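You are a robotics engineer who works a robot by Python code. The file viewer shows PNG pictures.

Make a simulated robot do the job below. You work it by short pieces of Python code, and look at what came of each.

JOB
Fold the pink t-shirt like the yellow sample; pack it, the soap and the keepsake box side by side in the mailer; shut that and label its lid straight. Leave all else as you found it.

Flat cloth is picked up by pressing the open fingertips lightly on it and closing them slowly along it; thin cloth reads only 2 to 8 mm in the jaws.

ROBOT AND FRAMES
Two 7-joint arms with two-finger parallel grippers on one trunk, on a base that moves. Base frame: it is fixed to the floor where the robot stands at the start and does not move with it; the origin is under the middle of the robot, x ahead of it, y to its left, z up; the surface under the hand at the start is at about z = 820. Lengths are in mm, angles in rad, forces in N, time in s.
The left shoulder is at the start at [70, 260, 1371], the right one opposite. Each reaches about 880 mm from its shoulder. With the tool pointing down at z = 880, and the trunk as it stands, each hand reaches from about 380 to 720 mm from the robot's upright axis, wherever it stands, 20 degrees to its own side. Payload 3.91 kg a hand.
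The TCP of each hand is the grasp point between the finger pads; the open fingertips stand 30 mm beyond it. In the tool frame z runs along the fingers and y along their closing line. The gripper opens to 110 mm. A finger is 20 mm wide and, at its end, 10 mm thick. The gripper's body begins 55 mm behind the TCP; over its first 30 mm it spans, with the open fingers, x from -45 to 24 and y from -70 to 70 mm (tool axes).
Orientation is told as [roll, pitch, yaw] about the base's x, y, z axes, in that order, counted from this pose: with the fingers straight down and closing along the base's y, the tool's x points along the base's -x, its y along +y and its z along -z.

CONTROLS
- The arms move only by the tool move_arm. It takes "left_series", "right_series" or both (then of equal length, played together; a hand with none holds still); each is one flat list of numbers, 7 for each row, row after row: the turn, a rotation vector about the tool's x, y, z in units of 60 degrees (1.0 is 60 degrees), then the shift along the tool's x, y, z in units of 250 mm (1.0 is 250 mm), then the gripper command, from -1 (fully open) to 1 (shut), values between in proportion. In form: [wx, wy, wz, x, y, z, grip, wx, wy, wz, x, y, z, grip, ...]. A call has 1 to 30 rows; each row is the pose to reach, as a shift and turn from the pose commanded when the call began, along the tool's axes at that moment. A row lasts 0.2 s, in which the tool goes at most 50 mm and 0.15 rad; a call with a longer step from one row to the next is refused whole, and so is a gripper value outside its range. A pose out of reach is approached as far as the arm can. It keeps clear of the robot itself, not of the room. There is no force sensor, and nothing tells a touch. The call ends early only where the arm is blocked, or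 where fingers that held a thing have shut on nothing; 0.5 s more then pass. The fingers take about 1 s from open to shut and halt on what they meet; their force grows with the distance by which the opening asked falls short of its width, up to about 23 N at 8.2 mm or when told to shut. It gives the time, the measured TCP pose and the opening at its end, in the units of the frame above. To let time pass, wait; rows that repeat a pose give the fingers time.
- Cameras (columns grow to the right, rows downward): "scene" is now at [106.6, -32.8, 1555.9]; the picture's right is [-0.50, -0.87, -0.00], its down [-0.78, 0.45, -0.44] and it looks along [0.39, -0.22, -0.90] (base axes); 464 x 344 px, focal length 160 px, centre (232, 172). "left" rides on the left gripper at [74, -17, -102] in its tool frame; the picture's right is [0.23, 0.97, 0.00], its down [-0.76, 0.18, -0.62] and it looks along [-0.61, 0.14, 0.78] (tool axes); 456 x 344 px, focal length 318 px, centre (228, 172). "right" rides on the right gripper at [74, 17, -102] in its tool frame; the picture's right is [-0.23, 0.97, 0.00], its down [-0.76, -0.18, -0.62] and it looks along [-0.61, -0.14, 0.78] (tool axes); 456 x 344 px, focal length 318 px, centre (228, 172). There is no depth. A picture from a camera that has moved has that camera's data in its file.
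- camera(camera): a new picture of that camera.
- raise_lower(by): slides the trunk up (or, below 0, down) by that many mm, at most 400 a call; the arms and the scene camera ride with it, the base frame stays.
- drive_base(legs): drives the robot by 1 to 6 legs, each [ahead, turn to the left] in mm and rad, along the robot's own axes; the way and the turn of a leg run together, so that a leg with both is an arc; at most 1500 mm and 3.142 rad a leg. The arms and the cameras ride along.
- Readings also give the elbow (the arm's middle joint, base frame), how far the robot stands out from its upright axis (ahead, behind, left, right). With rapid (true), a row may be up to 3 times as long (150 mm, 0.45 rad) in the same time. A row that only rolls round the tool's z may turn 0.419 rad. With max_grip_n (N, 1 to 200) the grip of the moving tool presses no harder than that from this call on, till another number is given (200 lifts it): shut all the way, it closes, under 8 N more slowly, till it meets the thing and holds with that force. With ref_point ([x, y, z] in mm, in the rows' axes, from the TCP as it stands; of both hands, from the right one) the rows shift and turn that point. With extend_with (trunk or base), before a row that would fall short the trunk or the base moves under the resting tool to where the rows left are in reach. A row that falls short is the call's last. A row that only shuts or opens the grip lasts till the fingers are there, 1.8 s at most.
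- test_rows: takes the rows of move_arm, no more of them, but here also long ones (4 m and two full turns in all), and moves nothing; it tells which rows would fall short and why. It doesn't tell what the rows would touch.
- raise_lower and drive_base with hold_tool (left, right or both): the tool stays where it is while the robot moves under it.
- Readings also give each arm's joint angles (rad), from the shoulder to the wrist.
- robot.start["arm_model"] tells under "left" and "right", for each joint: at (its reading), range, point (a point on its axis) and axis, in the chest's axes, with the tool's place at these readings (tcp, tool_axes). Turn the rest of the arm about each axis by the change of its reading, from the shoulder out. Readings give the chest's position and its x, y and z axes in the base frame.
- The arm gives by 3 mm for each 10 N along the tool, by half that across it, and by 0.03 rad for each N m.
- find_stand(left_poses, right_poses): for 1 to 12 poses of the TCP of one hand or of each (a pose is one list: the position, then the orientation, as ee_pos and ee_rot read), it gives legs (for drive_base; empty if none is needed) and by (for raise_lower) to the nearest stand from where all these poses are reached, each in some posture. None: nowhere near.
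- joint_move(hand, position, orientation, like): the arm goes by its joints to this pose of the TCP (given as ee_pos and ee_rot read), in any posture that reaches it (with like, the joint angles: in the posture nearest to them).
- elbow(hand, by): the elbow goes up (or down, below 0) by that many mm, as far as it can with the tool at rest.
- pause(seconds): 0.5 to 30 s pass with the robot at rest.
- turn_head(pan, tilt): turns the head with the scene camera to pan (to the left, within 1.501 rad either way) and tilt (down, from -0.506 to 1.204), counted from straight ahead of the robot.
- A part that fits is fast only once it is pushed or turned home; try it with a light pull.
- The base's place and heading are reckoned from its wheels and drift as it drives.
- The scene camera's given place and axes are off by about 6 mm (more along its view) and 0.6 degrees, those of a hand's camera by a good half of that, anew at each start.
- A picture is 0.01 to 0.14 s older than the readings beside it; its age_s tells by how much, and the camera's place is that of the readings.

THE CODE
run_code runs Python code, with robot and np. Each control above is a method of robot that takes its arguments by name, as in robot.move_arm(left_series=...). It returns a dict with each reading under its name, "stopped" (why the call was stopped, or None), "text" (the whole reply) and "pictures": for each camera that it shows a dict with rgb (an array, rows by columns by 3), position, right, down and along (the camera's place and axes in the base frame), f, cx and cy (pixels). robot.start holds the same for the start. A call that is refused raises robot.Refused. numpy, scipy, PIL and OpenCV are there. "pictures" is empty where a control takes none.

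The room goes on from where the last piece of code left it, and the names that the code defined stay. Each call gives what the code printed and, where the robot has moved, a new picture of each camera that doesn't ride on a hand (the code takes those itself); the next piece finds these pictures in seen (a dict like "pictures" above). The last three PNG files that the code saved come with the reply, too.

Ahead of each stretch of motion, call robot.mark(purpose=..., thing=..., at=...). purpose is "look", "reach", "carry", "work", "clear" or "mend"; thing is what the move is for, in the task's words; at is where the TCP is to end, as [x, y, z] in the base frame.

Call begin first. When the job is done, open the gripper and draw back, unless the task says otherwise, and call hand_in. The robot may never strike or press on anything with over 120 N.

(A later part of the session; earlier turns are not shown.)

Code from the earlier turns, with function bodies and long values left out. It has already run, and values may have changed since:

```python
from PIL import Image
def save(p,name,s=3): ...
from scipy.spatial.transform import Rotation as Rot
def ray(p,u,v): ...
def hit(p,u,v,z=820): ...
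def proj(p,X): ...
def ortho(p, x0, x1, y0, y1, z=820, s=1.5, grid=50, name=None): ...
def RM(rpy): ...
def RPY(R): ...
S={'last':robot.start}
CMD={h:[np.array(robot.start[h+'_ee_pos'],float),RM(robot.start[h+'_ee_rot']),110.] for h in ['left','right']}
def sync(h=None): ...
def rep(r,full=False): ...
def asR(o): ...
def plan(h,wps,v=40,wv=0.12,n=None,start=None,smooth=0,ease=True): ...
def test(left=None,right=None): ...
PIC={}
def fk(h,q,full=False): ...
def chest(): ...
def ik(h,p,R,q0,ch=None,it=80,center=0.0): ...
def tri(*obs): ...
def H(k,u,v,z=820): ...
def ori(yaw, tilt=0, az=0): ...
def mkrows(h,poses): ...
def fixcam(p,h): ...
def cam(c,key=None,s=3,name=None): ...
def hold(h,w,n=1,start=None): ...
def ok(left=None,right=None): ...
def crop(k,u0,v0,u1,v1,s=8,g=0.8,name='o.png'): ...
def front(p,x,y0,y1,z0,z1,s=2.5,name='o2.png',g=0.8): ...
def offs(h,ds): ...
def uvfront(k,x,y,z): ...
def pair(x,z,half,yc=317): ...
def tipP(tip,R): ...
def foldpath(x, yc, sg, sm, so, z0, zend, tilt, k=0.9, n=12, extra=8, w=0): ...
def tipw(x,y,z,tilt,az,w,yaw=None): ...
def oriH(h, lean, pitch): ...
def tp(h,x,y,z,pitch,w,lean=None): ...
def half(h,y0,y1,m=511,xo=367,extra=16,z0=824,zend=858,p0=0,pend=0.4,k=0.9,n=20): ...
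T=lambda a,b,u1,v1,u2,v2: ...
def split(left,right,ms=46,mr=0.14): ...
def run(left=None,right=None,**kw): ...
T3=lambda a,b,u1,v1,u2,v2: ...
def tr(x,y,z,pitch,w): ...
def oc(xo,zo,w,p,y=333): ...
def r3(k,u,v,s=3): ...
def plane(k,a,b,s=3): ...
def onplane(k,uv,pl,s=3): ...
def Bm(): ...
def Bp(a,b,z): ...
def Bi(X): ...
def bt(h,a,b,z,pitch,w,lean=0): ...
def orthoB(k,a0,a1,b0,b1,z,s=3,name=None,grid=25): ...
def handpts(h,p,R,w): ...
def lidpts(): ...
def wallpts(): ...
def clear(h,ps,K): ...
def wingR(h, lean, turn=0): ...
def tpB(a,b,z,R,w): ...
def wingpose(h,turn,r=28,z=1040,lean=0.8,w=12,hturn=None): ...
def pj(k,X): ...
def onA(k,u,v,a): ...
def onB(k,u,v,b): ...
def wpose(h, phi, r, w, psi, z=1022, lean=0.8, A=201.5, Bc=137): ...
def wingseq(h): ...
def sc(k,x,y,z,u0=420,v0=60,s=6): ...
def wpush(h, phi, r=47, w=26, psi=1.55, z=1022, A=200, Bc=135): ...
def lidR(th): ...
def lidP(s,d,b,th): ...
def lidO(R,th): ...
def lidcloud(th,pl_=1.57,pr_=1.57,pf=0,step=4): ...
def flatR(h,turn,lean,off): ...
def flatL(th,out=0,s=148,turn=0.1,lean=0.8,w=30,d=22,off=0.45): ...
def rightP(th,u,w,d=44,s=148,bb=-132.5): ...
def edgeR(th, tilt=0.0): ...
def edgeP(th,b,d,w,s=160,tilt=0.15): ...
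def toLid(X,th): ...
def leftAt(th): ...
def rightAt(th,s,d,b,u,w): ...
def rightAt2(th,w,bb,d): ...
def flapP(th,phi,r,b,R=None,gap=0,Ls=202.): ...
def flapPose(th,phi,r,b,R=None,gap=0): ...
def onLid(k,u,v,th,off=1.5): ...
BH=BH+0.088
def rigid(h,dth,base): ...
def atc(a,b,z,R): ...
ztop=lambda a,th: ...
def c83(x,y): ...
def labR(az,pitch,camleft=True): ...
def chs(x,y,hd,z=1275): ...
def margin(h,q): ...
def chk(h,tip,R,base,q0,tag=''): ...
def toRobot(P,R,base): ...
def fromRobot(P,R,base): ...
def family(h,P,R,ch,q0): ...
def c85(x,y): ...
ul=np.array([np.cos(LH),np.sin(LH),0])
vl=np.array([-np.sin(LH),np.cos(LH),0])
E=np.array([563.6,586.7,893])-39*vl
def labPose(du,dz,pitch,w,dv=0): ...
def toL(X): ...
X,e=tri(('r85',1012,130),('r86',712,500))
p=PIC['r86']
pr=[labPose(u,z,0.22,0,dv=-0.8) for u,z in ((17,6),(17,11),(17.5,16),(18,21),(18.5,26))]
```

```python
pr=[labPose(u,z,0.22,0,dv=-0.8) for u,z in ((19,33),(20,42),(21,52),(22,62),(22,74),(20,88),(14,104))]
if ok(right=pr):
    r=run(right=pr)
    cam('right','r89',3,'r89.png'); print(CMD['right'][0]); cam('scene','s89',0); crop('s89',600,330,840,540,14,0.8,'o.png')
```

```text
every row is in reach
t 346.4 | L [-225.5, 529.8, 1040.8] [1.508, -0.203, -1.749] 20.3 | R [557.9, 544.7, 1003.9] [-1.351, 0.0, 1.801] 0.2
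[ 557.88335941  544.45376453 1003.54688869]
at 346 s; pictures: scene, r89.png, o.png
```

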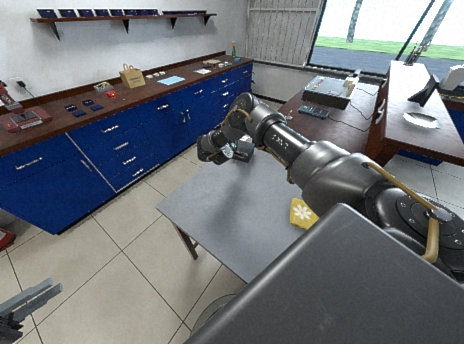

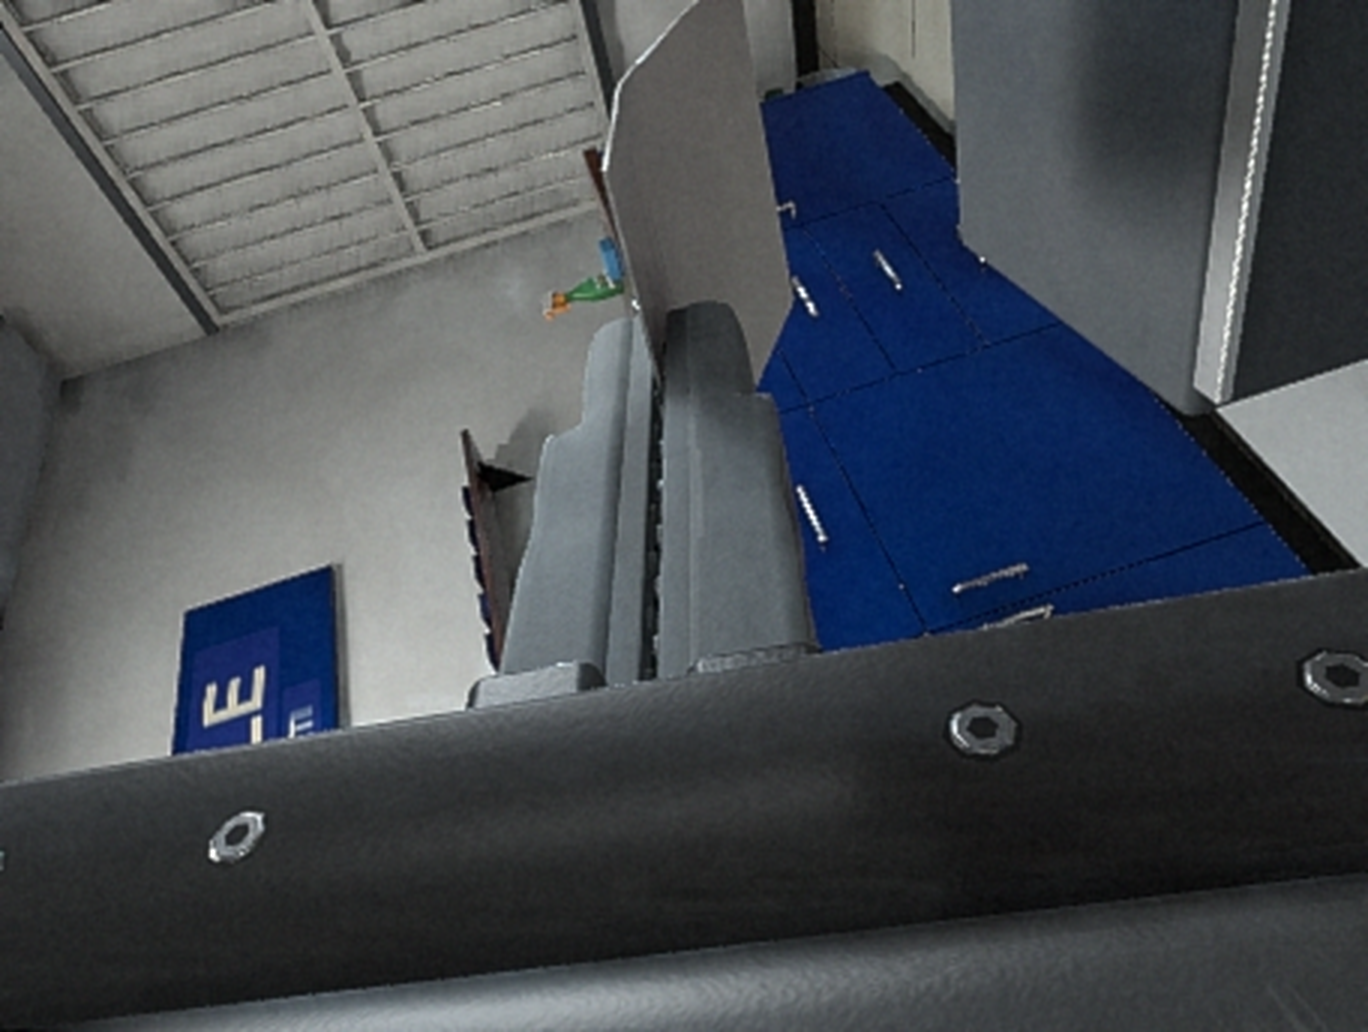

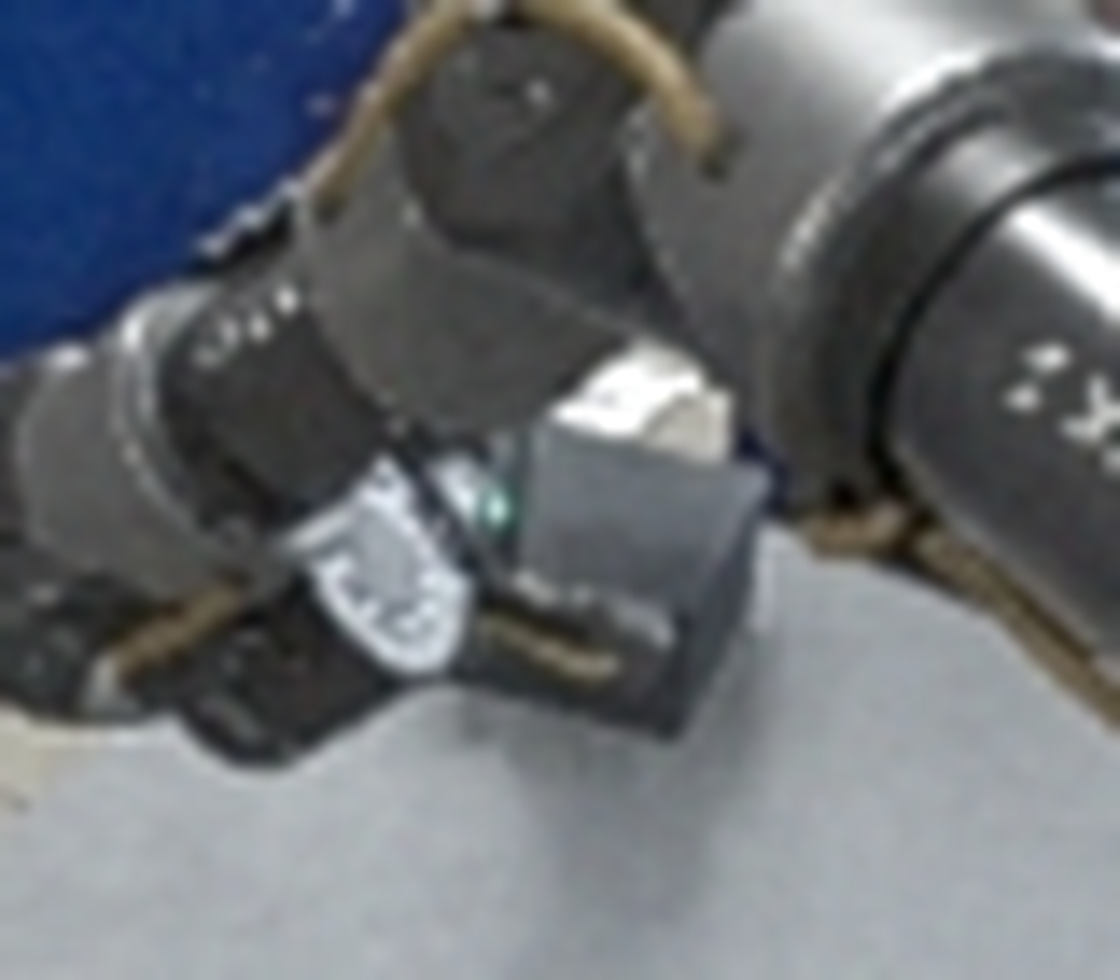

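```python
def onTool(k,u,v,x,h='right'):
    p=PIC[k]; P=np.array(S['last'][h+'_ee_pos']); R=RM(S['last'][h+'_ee_rot'])
    d=R.T@ray(p,u/3-1/3,v/3-1/3); o=R.T@(p['position']-P); t=(x-o[0])/d[0]; return (o+t*d).round(1)
print([tuple(map(float,onTool('r89',*uv,39))) for uv in [(605,172),(620,85),(695,0)]],onTool('r89',792,305,-39))
Bcur=tuple(S['last']['robot x, y, heading'])
for Bpl in [(-300,-101,0.01),(-300,-120,-0.3),(-330,-130,0.0)]:
    Rq=labR(BH,0.25,False); seq=[]
    for a,z in ((20,985),(42,935),(45,905),(-10,915)):
        P_,R_=fromRobot(*toRobot(tipP(Bp(a,0,z),Rq),Rq,Bpl),Bcur); seq.append((P_,R_,0))
    pr=plan('right',[seq[0]],v=45,wv=0.14)
    print(Bpl,len(pr),ok(right=pr+seq[1:]))
```

```text
[(39.0, 2.5, 4.0), (39.0, 2.2, 39.2), (39.0, 13.1, 83.6)] [-39.   20.6 118.7]
right hand would fall short: row 1, 2, 3, 4, 5, 6, 7, 8, 9, 10, 11, 12, 13 (row 1: joint 3, 5 at its end (1 is at the shoulder); short by 15.0 mm and 0.035 rad; another posture of the arm reaches the last pose; with extend_with the robot looks for a place from which the rows are in reach)
(-300, -101, 0.01) 10 False
right hand would fall short: row 1, 2, 3, 4, 5, 6, 7, 8, 9, 10, 11, 12, 13, 14, 15, 16 (row 1: joint 3, 5 at its end (1 is at the shoulder); short by 12.0 mm and 0.035 rad; another posture of the arm reaches the last pose; with extend_with the robot looks for a place from which the rows are in reach)
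(-300, -120, -0.3) 13 False
right hand would fall short: row 1, 2, 3, 4, 5, 6, 7, 8, 9, 10, 11, 12, 13 (row 1: joint 3, 5 at its end (1 is at the shoulder); short by 16.0 mm and 0.035 rad; another posture of the arm reaches the last pose; with extend_with the robot looks for a place from which the rows are in reach)
(-330, -130, 0.0) 10 False
at 346 s; pictures: scene
```

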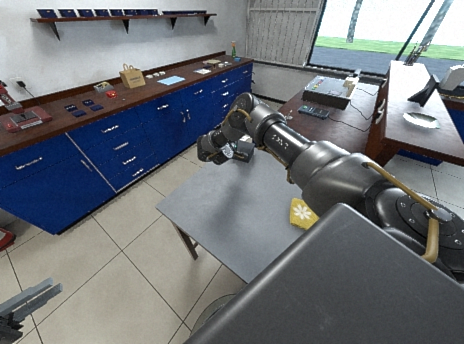

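```python
q0=np.array(S['last']['right_joint angles']); print(q0)
c,A=chest(); P0_,R0_=fk('right',q0)
q=q0.copy()
for i in range(120):
    P_,Rt,pts,axs=fk('right',q,True)
    J=np.vstack([np.cross(axs,P_-pts).T/300,axs.T]); nvec=np.linalg.svd(J)[2][-1]
    dz=np.array([np.cross(axs[j],pts[3]-pts[j])[2] if j<3 else 0 for j in range(7)])@nvec
    q=q-0.06*np.sign(dz)*nvec
    q,ep,er,el=ik('right',A@P0_+c,A@R0_,q,it=5)
    if i%12==0: print(i,q.round(2),el.round(0),round(ep,1))
    if margin('right',q).min()<0.04 and i>10: print('limit',q.round(2),el.round(0)); break
Bpl=(-300,-110,0.0); Rq=labR(BH,0.25,False)
k=toRobot(tipP(Bp(15,0,990),Rq),Rq,Bpl)
qp,ep,er,el=ik('right',*k,[0.3,0.15,-1.0,1.8,0.9,-0.8,-1.7],ch=chs(0,0,0),center=0.03); print('place',qp.round(2),ep,el.round(0))
for u in np.linspace(0,1,9):
    P_,R_,pts,_=fk('right',q0+(qp-q0)*u,True); P_=P_+[0,0,1276]
    print(round(u,2),P_.round(0),'z',R_[:,2].round(2),'y',R_[:,1].round(2),'low',handpts('right',P_,R_,0)[:,2].min().round(0),'label end',(P_+R_@[0,20,120]).round(0))
```

```text
[ 1.6    0.269 -2.546  1.21  -1.459 -0.812  2.358]
0 [ 1.6   0.27 -2.55  1.21 -1.45 -0.81  2.34] [ 360.  369. 1262.] 2.0
limit [ 1.6   0.27 -2.54  1.2  -1.45 -0.82  2.34] [ 360.  369. 1262.]
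place [-0.06  0.12 -0.77  2.37  1.03 -0.72 -2.12] 1.5278365670707474e-06 [  67. -288.  896.]
0.0 [ 668. -478. 1003.] z [ 0.51 -0.83 -0.22] y [-0.11  0.18 -0.98] low 947.0 label end [ 727. -574.  958.]
0.12 [ 612. -322.  824.] z [ 0.55 -0.52 -0.66] y [-0.66  0.22 -0.72] low 795.0 label end [ 665. -380.  731.]
0.25 [ 514. -140.  736.] z [ 0.44 -0.08 -0.89] y [-0.9   0.01 -0.44] low 704.0 label end [ 549. -149.  620.]
0.38 [422.  26. 749.] z [ 0.32  0.37 -0.87] y [-0.88 -0.21 -0.42] low 716.0 label end [443.  67. 637.]
0.5 [375. 136. 836.] z [ 0.31  0.7  -0.64] y [-0.76 -0.22 -0.61] low 806.0 label end [397. 216. 747.]
0.62 [387. 165. 942.] z [ 0.45  0.82 -0.35] y [-0.59 -0.02 -0.81] low 893.0 label end [430. 263. 883.]
0.75 [ 435.  111. 1016.] z [ 0.69  0.71 -0.15] y [-0.37  0.17 -0.91] low 951.0 label end [511. 199. 980.]
0.88 [ 474.   -9. 1032.] z [ 0.9   0.41 -0.12] y [-0.2   0.16 -0.97] low 966.0 label end [578.  44. 999.]
1.0 [ 462. -159.  998.] z [ 0.97  0.03 -0.25] y [-0.25 -0.01 -0.97] low 944.0 label end [ 573. -155.  949.]
at 346 s; pictures: none, as the robot has not moved
```

```python
def newton(h,q,P,R,it=6):
    for _ in range(it):
        P_,Rt,pts,axs=fk(h,q,True); e=np.r_[(P-P_)/300,Rot.from_matrix(R@Rt.T).as_rotvec()]
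        J=np.vstack([np.cross(axs,P_-pts).T/300,axs.T]); q=q+J.T@np.linalg.solve(J@J.T+1e-6*np.eye(6),e)
    return q
def selfm(q,P,R,n=70,pr=7):
    q=newton('right',q,P,R,15); prev=None; out=[]
    for i in range(n):
        P_,Rt,pts,axs=fk('right',q,True)
        J=np.vstack([np.cross(axs,P_-pts).T/300,axs.T]); nv=np.linalg.svd(J)[2][-1]
        if prev is None: nv=nv*np.sign(nv[2])
        else: nv=nv*np.sign(nv@prev)
        prev=nv; out.append(q.copy())
        if i%pr==0: print('  ',i,q.round(2),(pts[3]+[0,0,1276]).round(0),margin('right',q).min())
        q=newton('right',q+0.07*nv,P,R)
    return out
o=selfm(q0,P0_,R0_)
```

```text
0 [ 1.6   0.27 -2.55  1.21 -1.46 -0.81  2.36] [ 440. -344. 1261.] 0.01
   7 [ 1.51  0.39 -2.2   1.16 -1.58 -1.06  2.22] [ 427. -380. 1235.] -0.11
   14 [ 1.38  0.47 -1.85  1.12 -1.67 -1.32  2.08] [ 413. -405. 1203.] -0.2
   21 [ 1.25  0.52 -1.5   1.1  -1.7  -1.56  1.9 ] [ 396. -421. 1169.] -0.23
   28 [ 1.15  0.58 -1.28  1.19 -1.51 -1.7   1.6 ] [ 377. -442. 1148.] -0.04
   35 [ 1.12  0.65 -1.28  1.31 -1.17 -1.71  1.27] [ 361. -464. 1144.] 0.3
   42 [ 1.11  0.7  -1.35  1.39 -0.8  -1.7   0.97] [ 349. -482. 1146.] 0.31
   49 [ 1.13  0.74 -1.46  1.44 -0.43 -1.69  0.69] [ 342. -493. 1151.] 0.31
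   56 [ 1.15  0.76 -1.59  1.46 -0.04 -1.69  0.41] [ 341. -497. 1156.] 0.32
   63 [ 1.18  0.75 -1.72  1.45  0.34 -1.69  0.14] [ 344. -494. 1158.] 0.31
at 346 s; pictures: none, as the robot has not moved
```

```python
def evalB(Bpl,seed_):
    ks=[toRobot(tipP(Bp(a,0,z),labR(BH,pt,False)),labR(BH,pt,False),Bpl) for a,z,pt in ((45,985,0.3),(62,940,0.3),(50,903,0.45),(5,912,0.45))]
    q=np.array(seed_,float); res=[]
    for k in ks:
        q,ep,er,el=ik('right',*k,q,ch=chs(0,0,0),center=0.02,it=50); res.append((q.copy(),ep,margin('right',q).min()))
    qp=res[0][0]; low=[];dev=[]
    for u in np.linspace(0,1,13):
        P_,R_=fk('right',q0+(qp-q0)*u); P_=P_+[0,0,1276]; low.append(min(handpts('right',P_,R_,0)[:,2].min(),(P_+R_@[0,20,120])[2]))
    print(Bpl,qp.round(2),res[2][0].round(2),[(round(e,1),float(m)) for _,e,m in res],'low',round(min(low)))
    return qp,ks
for Bpl in [(-300,-110,0.0),(-370,-110,0.0),(-420,-110,0.0),(-370,-110,-0.3),(-370,-60,0.3),(-400,-200,0.0)]:
    evalB(Bpl,[1.3,0.3,-1.9,2.0,-0.5,-1.75,0.9])
```

```text
(-300, -110, 0.0) [ 1.29  0.51 -1.97  2.3  -0.71 -1.85  1.03] [ 1.22  0.45 -1.99  2.12 -0.95 -1.68  1.31] [(np.float64(0.0), 0.16), (np.float64(0.0), 0.19), (np.float64(0.0), 0.33), (np.float64(0.0), 0.18)] low 826
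(-370, -110, 0.0) [ 1.5   0.42 -2.13  2.1  -0.78 -1.62  1.27] [ 1.55  0.19 -2.43  1.93 -0.82 -1.4   1.65] [(np.float64(0.0), 0.39), (np.float64(0.0), 0.22), (np.float64(0.0), 0.14), (np.float64(0.0), 0.41)] low 866
(-420, -110, 0.0) [ 1.7   0.25 -2.43  1.95 -0.57 -1.43  1.38] [ 1.58  0.25 -2.51  1.8  -0.21 -1.26  1.09] [(np.float64(0.0), 0.13), (np.float64(9.4), 0.02), (np.float64(0.0), 0.06), (np.float64(0.0), 0.11)] low 901
(-370, -110, -0.3) [ 1.72 -0.08 -2.45  1.85 -0.37 -1.33  1.25] [ 1.4   0.12 -2.26  1.69  0.09 -1.18  0.48] [(np.float64(0.0), 0.12), (np.float64(0.0), 0.04), (np.float64(0.0), 0.3), (np.float64(0.0), 0.21)] low 903
(-370, -60, 0.3) [ 1.36  0.94 -2.05  2.36 -1.01 -1.81  1.43] [ 1.33  0.78 -2.18  2.17 -1.25 -1.68  1.83] [(np.float64(0.0), 0.15), (np.float64(0.0), 0.18), (np.float64(0.0), 0.21), (np.float64(0.0), 0.2)] low 840
(-400, -200, 0.0) [ 1.39  0.28 -1.95  1.9  -0.59 -1.58  0.95] [ 1.37  0.2  -2.09  1.73 -0.61 -1.38  1.1 ] [(np.float64(0.0), 0.43), (np.float64(0.0), 0.37), (np.float64(0.0), 0.48), (np.float64(0.0), 0.45)] low 852
at 346 s; pictures: none, as the robot has not moved
```

```python
import io,contextlib
def okq(**k):
    f=io.StringIO()
    with contextlib.redirect_stdout(f): r=test(**k)
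    return r['text']
pc,Rc=toRobot(CMD['right'][0],CMD['right'][1],Bcur); print(pc)
for Bpl in [(-400,-200,0.0),(-340,-200,0.0),(-340,-150,-0.2)]:
  ks=[toRobot(tipP(Bp(a,0,z),labR(BH,pt,False)),labR(BH,pt,False),Bpl) for a,z,pt in ((45,1000,0.35),(62,940,0.3),(50,903,0.45),(5,912,0.45))]
  azp=BH-Bpl[2]
  for pm in (0.6,0.9,1.2):
    via1=(pc*0.8+ks[0][0]*0.2+[-20,0,25],labR(-0.9,0.22+(pm-0.22)*0.7,False)); via2=(pc*0.4+ks[0][0]*0.6+[-20,0,40],labR((-1.0+2*azp)/3,pm,False))
    w=[fromRobot(*k,Bcur)+(0,) for k in [via1,via2]+ks]
    pr=plan('right',w[:3],v=45,wv=0.14,smooth=0.6)
    print(Bpl,pm,len(pr),okq(right=pr+w[3:])[:150])
```

```text
[ 669.58144085 -476.75670456 1003.54688869]
(-400, -200, 0.0) 0.6 12 right hand would fall short: row 15 (row 15: joint 3, 5 at its end (1 is at the shoulder); short by 10.0 mm and 0.0 rad; another posture of the arm re
(-400, -200, 0.0) 0.9 14 right hand would fall short: row 17 (row 17: joint 3, 5 at its end (1 is at the shoulder); short by 10.0 mm and 0.0 rad; another posture of the arm re
(-400, -200, 0.0) 1.2 18 right hand would fall short: row 21 (row 21: joint 3, 5 at its end (1 is at the shoulder); short by 10.0 mm and 0.0 rad; another posture of the arm re
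(-340, -200, 0.0) 0.6 12 right hand would fall short: row 2, 9, 10, 11, 12, 13, 14, 15 (row 2: joint 3, 5 at its end (1 is at the shoulder); short by 44.0 mm and 0.122 rad; an
(-340, -200, 0.0) 0.9 14 right hand would fall short: row 13, 14, 15, 16, 17 (row 13: joint 3, 5 at its end (1 is at the shoulder); short by 33.0 mm and 0.122 rad; another pos
(-340, -200, 0.0) 1.2 18 right hand would fall short: row 17, 18, 19, 20, 21 (row 17: joint 3, 5 at its end (1 is at the shoulder); short by 20.0 mm and 0.105 rad; another pos
(-340, -150, -0.2) 0.6 13 right hand would fall short: row 2, 12, 13, 14 (row 2: joint 3, 5 at its end (1 is at the shoulder); short by 46.0 mm and 0.122 rad; another posture o
(-340, -150, -0.2) 0.9 15 right hand would fall short: row 15, 16 (row 15: joint 2, 3, 5 at its end (1 is at the shoulder); short by 18.0 mm and 0.07 rad; another posture of th
(-340, -150, -0.2) 1.2 19 right hand would fall short: row 19, 20 (row 19: joint 2, 3, 5 at its end (1 is at the shoulder); short by 11.0 mm and 0.052 rad; another posture of t
at 346 s; pictures: scene
```

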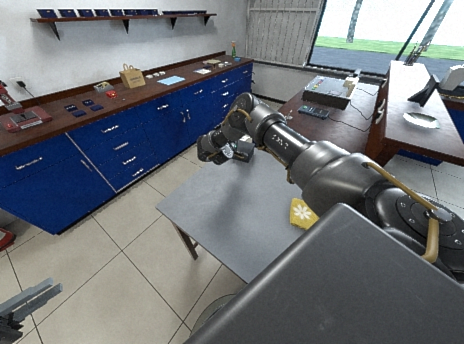

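```python
ims=[]
for k in ('r84','r82','l62'):
    ims.append(ortho(PIC[k],-1500,100,-1000,700,0,0.27,200))
Image.fromarray(np.hstack(ims)).save('o.png')
for Bpl in [(-455,-205,0.0),(-435,-205,0.05),(-475,-190,-0.05)]:
  ks=[toRobot(tipP(Bp(a,0,z),labR(BH,pt,False)),labR(BH,pt,False),Bpl) for a,z,pt in ((45,1000,0.35),(62,940,0.3),(50,903,0.45),(10,912,0.45),(60,940,0.7),(135,893,0.8),(40,893,0.9))]
  azp=BH-Bpl[2]
  for pm in (0.45,0.6):
    via1=(pc*0.8+ks[0][0]*0.2+[-5,0,15],labR(-0.88,0.22+(pm-0.22)*0.7,False)); via2=(pc*0.4+ks[0][0]*0.6+[-5,0,20],labR((-1.0+2*azp)/3,pm,False))
    w=[fromRobot(*k,Bcur)+(0,) for k in [via1,via2]+ks]
    pr=plan('right',w[:3],v=45,wv=0.14,smooth=0.6)
    print(Bpl,pm,len(pr),okq(right=pr+w[3:])[:150])
```

```text
(-455, -205, 0.0) 0.45 11 every row is in reach
(-455, -205, 0.0) 0.6 11 every row is in reach
(-435, -205, 0.05) 0.45 11 every row is in reach
(-435, -205, 0.05) 0.6 11 every row is in reach
(-475, -190, -0.05) 0.45 12 every row is in reach
(-475, -190, -0.05) 0.6 12 every row is in reach
at 346 s; pictures: scene, o.png
```

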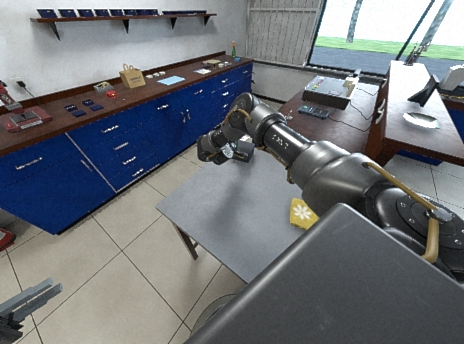

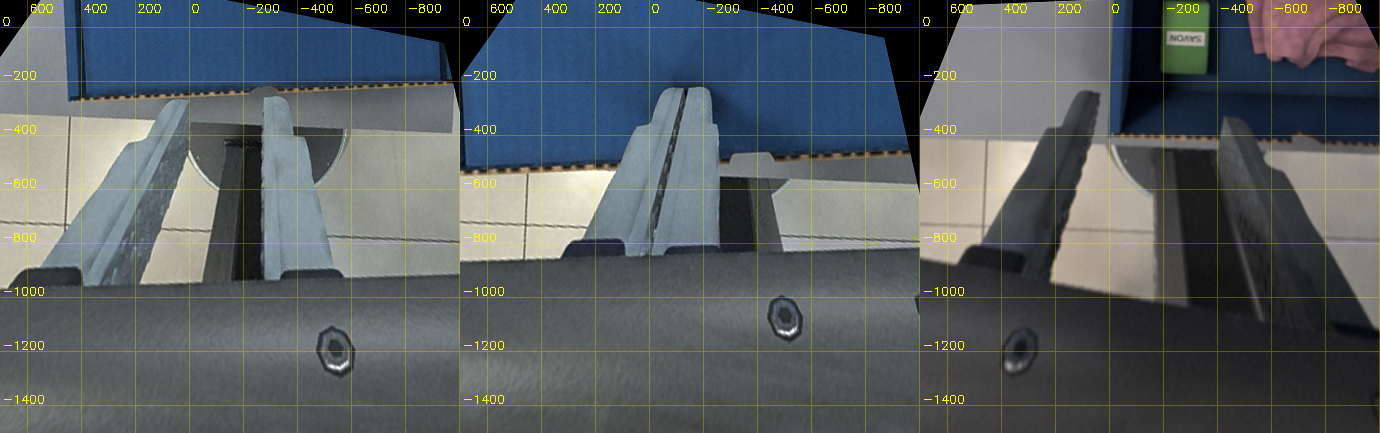

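```python
robot.mark(purpose='carry',thing='label',at=list(map(float,Bp(20,0,915))))
r=robot.drive_base(legs=[[-462,-1.2]]); rep(r,True); sync()
r=robot.turn_head(pan=-0.05,tilt=0.95); rep(r); sync()
ims=[robot.camera(camera='scene')['pictures']['scene']['rgb'].astype(float) for _ in range(5)]
p=cam('scene','s90',0); p['rgb']=np.mean(ims,0).astype(np.uint8); save(p,'s90.png',3); cam('right','r90',3,'r90.png');
```

```text
time: 350.3
left_ee_pos: [-48.8, 51.8, 1040.8]
left_ee_rot: [1.508, -0.202, -2.997]
left_gripper_width: 20.3
left_joint angles: [0.644, 1.3, -1.176, 1.991, -0.12, 0.756, -0.435]
left_elbow: [-302.0, 406.0, 1181.0]
right_ee_pos: [214.9, -686.1, 1003.3]
right_ee_rot: [-1.353, 0.0, 0.553]
right_gripper_width: 0.2
right_joint angles: [1.597, 0.271, -2.541, 1.206, -1.461, -0.815, 2.354]
right_elbow: [-14.0, -554.0, 1261.0]
trunk travel left (down, up): [-787.0, 153.0]
robot x, y, heading: [-455.4, -214.1, 0.005]
stands out: [690.0, 280.0, 690.0, 510.0]
chest position: [-455.8, -211.8, 1276.8]
chest axes: [[1.0, 0.0054, 0.0003], [-0.0054, 1.0, 0.0], [-0.0003, 0.0, 1.0]]
head pan, tilt: [-0.62, 0.799]
cut short: leg 1
t 351.6 | L [-48.3, 51.9, 1040.6] [1.508, -0.202, -2.997] 20.3 | R [215.3, -686.0, 1003.1] [-1.353, 0.002, 0.553] 0.2
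at 352 s; pictures: scene, s90.png, r90.png
```

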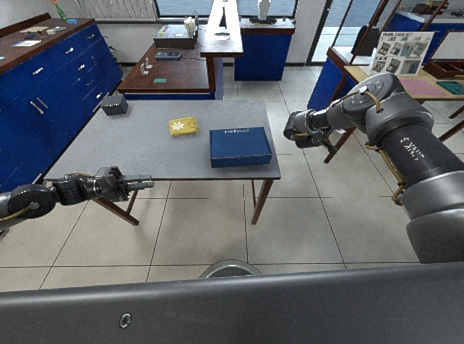

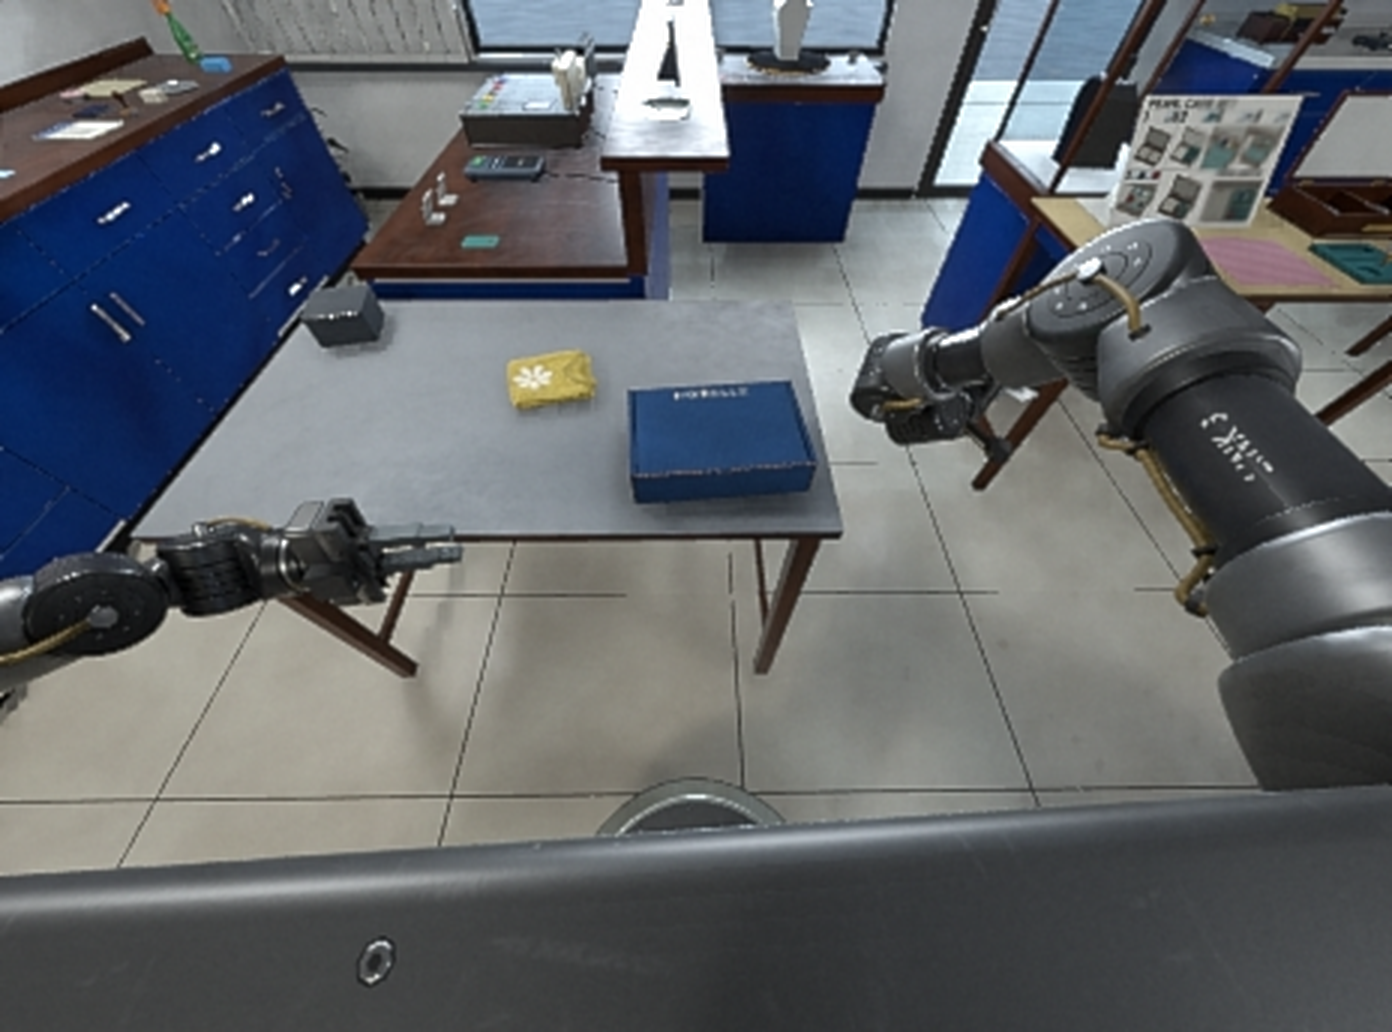

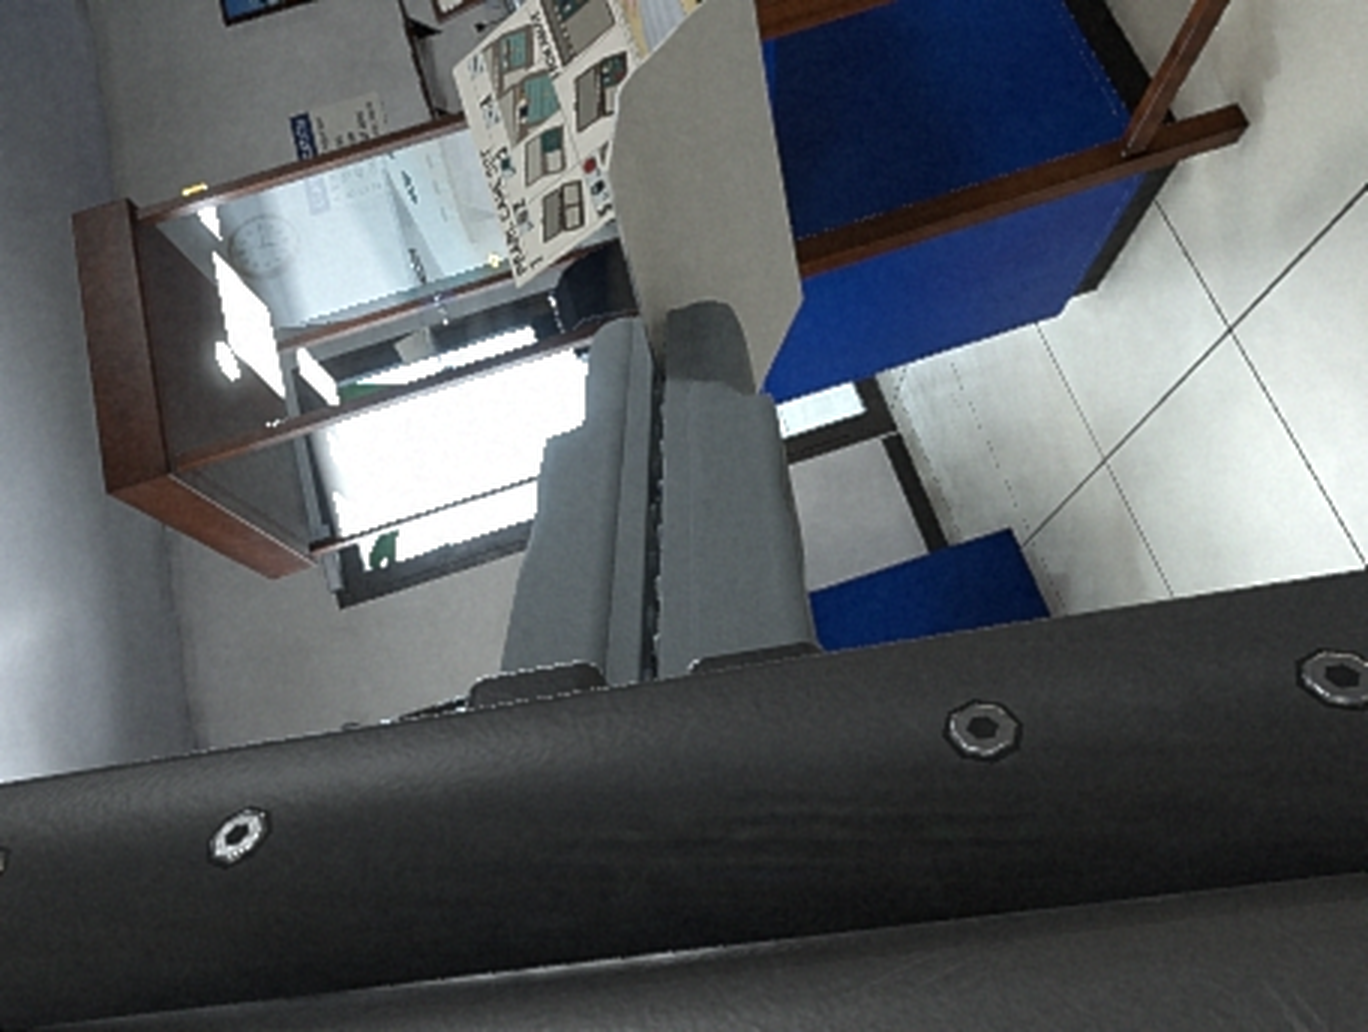

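```python
crop('s90',600,360,840,525,15,0.7,'o.png')
ortho(PIC['s90'],120,440,-470,-70,892,3,50,'o2.png');
```

```text
at 352 s; pictures: o.png, o2.png
```

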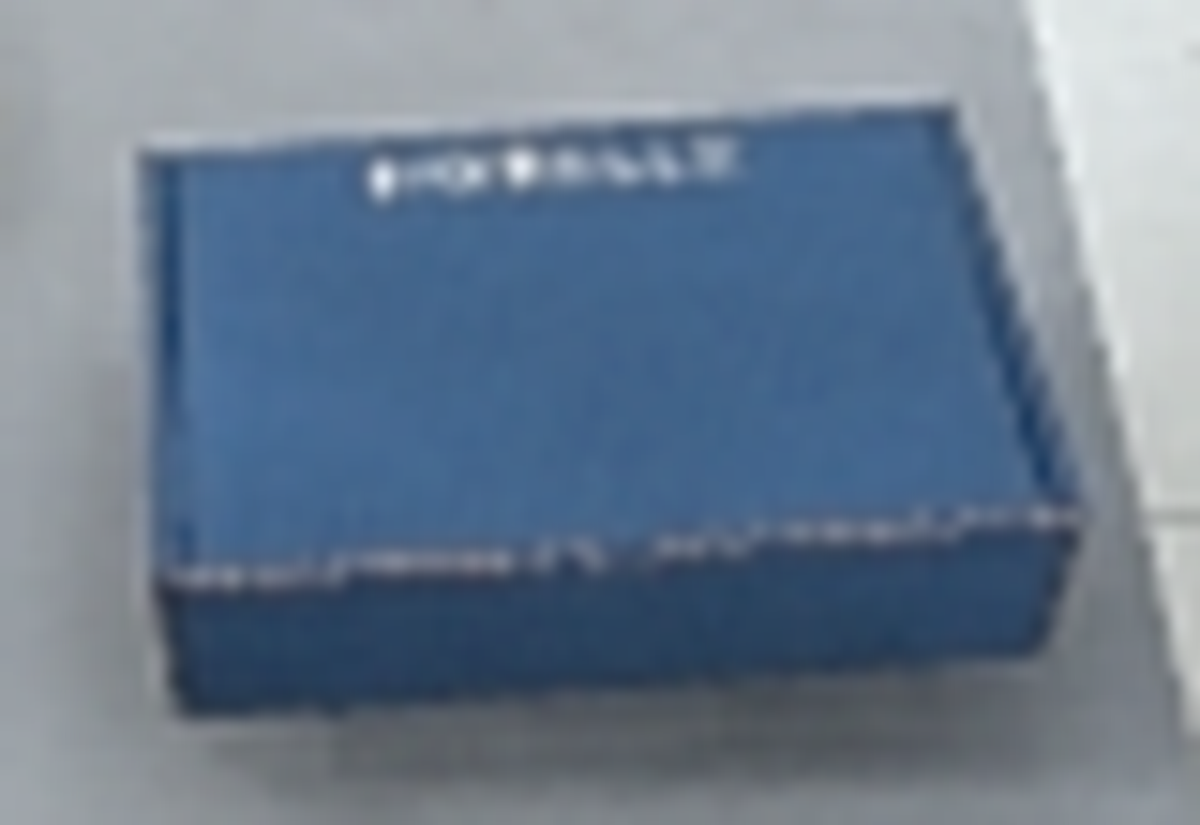

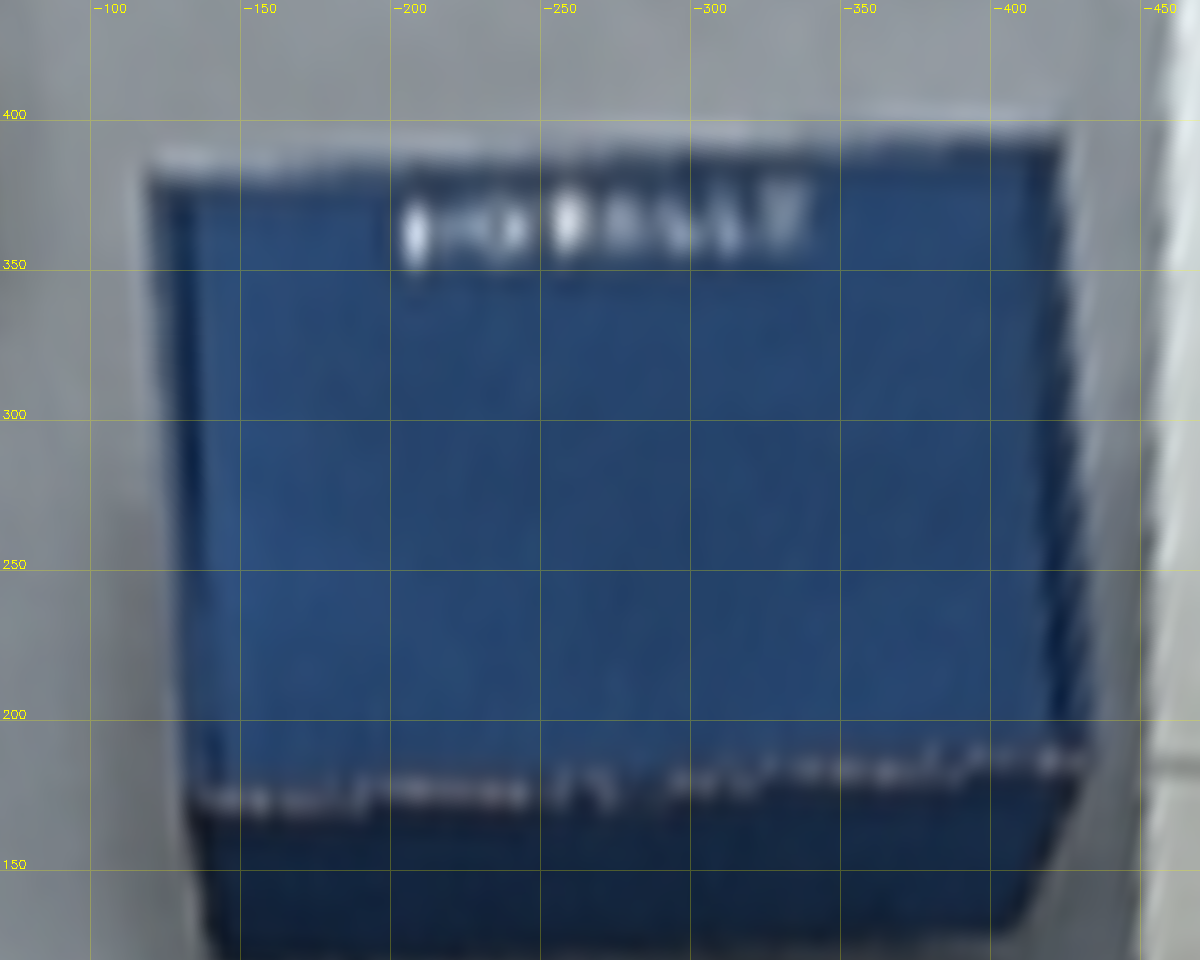

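```python
BO=np.array([174.,-283.,0]); BH=0.053
def lp(a,b,z,pt,w=0,dy=0): 
    R=labR(BH+dy,pt,False); return (tipP(Bp(a,b,z),R),R,w)
pc=CMD['right'][0]; tg=lp(66,0,972,0.32)
via1=(pc*0.8+tg[0]*0.2+[-5,0,15],labR(-0.86,0.4,False),0); via2=(pc*0.4+tg[0]*0.6+[-5,0,25],labR(-0.3,0.46,False),0)
pr=plan('right',[via1,via2,tg],v=42,wv=0.13,smooth=0.7)
print(len(pr),[int((q[0]+q[1]@[0,22,120])[2]) for q in pr])
if ok(right=pr+[lp(74,0,942,0.3),lp(63,0,903,0.45),lp(25,0,912,0.45)]):
    robot.mark(purpose='carry',thing='label',at=list(map(float,lp(63,0,903,0.45)[0])))
    r=run(right=pr); print(r['right_joint angles'])
    cam('right','r91',3,'r91.png'); cam('scene','s91',0); crop('s91',600,300,900,555,12,0.7,'o.png')
```

```text
12 [953, 949, 946, 945, 944, 943, 941, 938, 934, 929, 925, 922]
every row is in reach
t 354.5 | L [-48.4, 51.9, 1040.7] [1.508, -0.202, -2.997] 20.3 | R [211.2, -280.9, 982.1] [-1.25, 0.0, 1.62] 0.2
[1.644, 0.038, -2.36, 1.635, -0.681, -1.22, 1.464]
at 355 s; pictures: scene, r91.png, o.png
```

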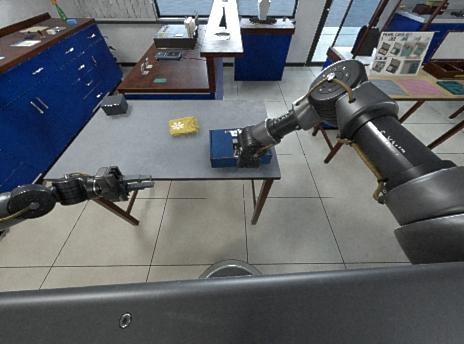

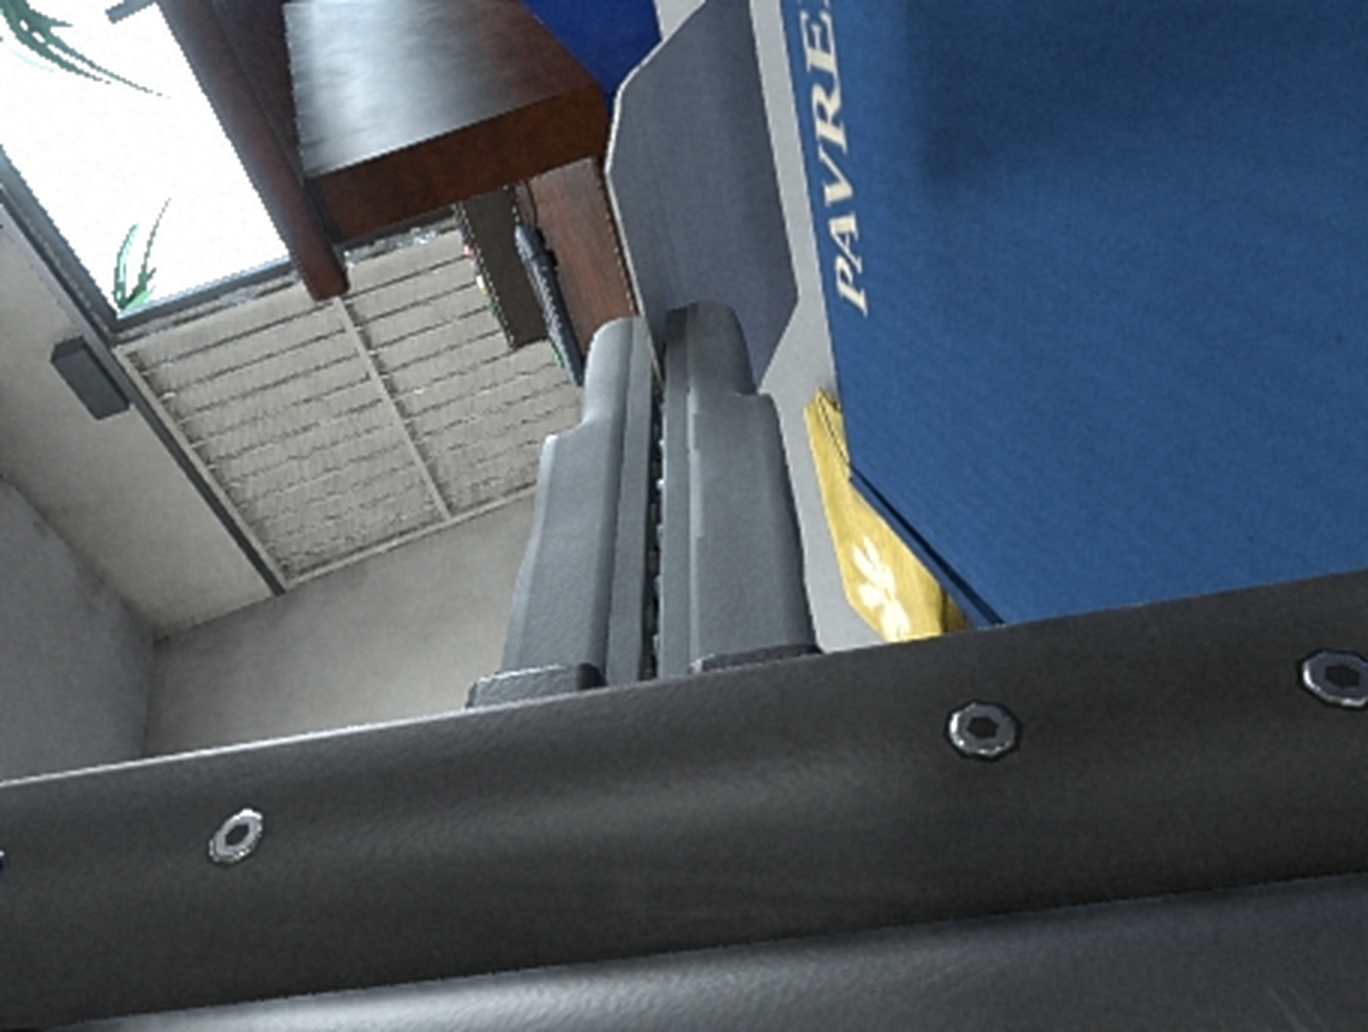

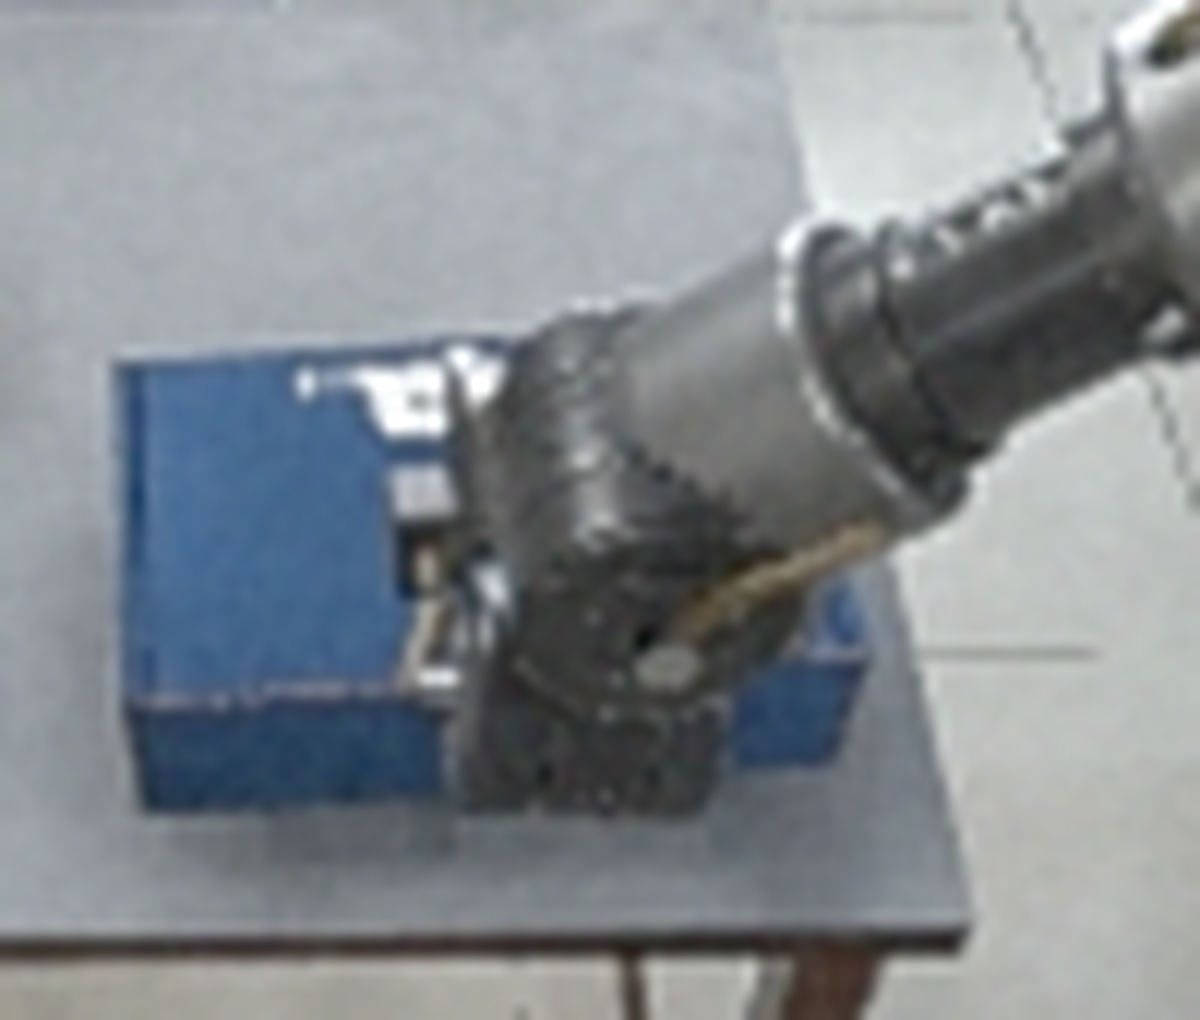

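```python
ims=[robot.camera(camera='right')['pictures']['right']['rgb'].astype(float) for _ in range(5)]
PIC['r91']['rgb']=np.mean(ims,0).astype(np.uint8)
def edgefit(k,p0,p1,hw=4,n=40,ch=None):
    im=PIC[k]['rgb'].astype(float); g=im.mean(2) if ch is None else im[...,ch]
    p0=np.array(p0)/3-1/3; p1=np.array(p1)/3-1/3; d=(p1-p0)/np.linalg.norm(p1-p0); nn=np.array([-d[1],d[0]]); pts=[]
    from scipy.ndimage import map_coordinates as mc
    for t in np.linspace(0,1,n):
        c=p0+(p1-p0)*t; s=np.arange(-hw,hw+0.01,0.1); P=c+s[:,None]*nn
        v=mc(g,[P[:,1],P[:,0]],order=3,mode='nearest'); gr=np.abs(np.gradient(v)); w=np.clip(gr-0.5*gr.max(),0,None); pts.append(c+nn*(s@w/w.sum()))
    return np.array(pts)
def lineB(k,pts,z):
    X=np.array([Bm().T@(hit(PIC[k],u,v,z)-BO) for u,v in pts])[:,:2]; c=X.mean(0); d=np.linalg.svd(X-c)[2][0]
    res=np.abs((X-c)@np.array([-d[1],d[0]])); keep=res<max(2.5*np.median(res),1e-3); X=X[keep]; c=X.mean(0); d=np.linalg.svd(X-c)[2][0]
    ang=np.arctan2(d[1],d[0]); ang=(ang+np.pi/4)%(np.pi/2)-np.pi/4
    return c.round(1),round(float(ang),4),round(float(np.median(res)),2)
print('label far edge',lineB('r91',edgefit('r91',(751,10),(795,285),3,ch=0),921))
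print('lid back edge',lineB('r91',edgefit('r91',(781,10),(836,370),3,ch=0),892))
print('lid left edge',lineB('r91',edgefit('r91',(880,510),(960,607),2,ch=0),892))
print('far-left corner',Bi(H('r91',797,303,921)),Bi(H('r91',797,303,925)),'lid corner',Bi(H('r91',851,480,892)),'logo',Bi(H('r91',865,305,892)),Bi(H('r91',835,100,892)))
print(onTool('r91',797,303,-39))
```

```text
label far edge (array([149.9,   2.4]), -0.0182, 0.34)
lid back edge (array([208. ,  40.4]), -0.0136, 0.27)
lid left edge (array([160.7, 153.7]), -0.0145, 0.41)
far-left corner [151.6  43.  921. ] [140.   36.9 925. ] lid corner [209.3 151.7 892. ] logo [175.8  64.3 892. ] [178.3   5.7 892. ]
[-39.   21.9 119. ]
at 355 s; pictures: none, as the robot has not moved
```

```python
pr=[lp(a,3,z,pt,0,0.003) for a,z,pt in ((72,962,0.32),(77,950,0.32),(77,942,0.32),(72,934,0.33),(68.5,926,0.35),(65,918,0.38),(63,912,0.4),(62.7,910,0.4))]
if ok(right=pr+[lp(25,3,910,0.4,14)]):
    r=run(right=pr); print(r['right_joint angles'],CMD['right'][0])
    cam('right','r92',3,'r92.png'); cam('scene','s92',0); crop('s92',600,300,900,555,12,0.7,'o.png')
```

```text
every row is in reach
t 356.4 | L [-48.3, 51.5, 1040.6] [1.508, -0.202, -2.997] 20.3 | R [208.3, -278.4, 922.1] [-1.169, -0.002, 1.627] 0.2
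[1.527, 0.061, -2.37, 1.541, -0.45, -1.171, 1.227] [ 208.86451846 -278.22924189  921.68255027]
at 356 s; pictures: scene, r92.png, o.png
```

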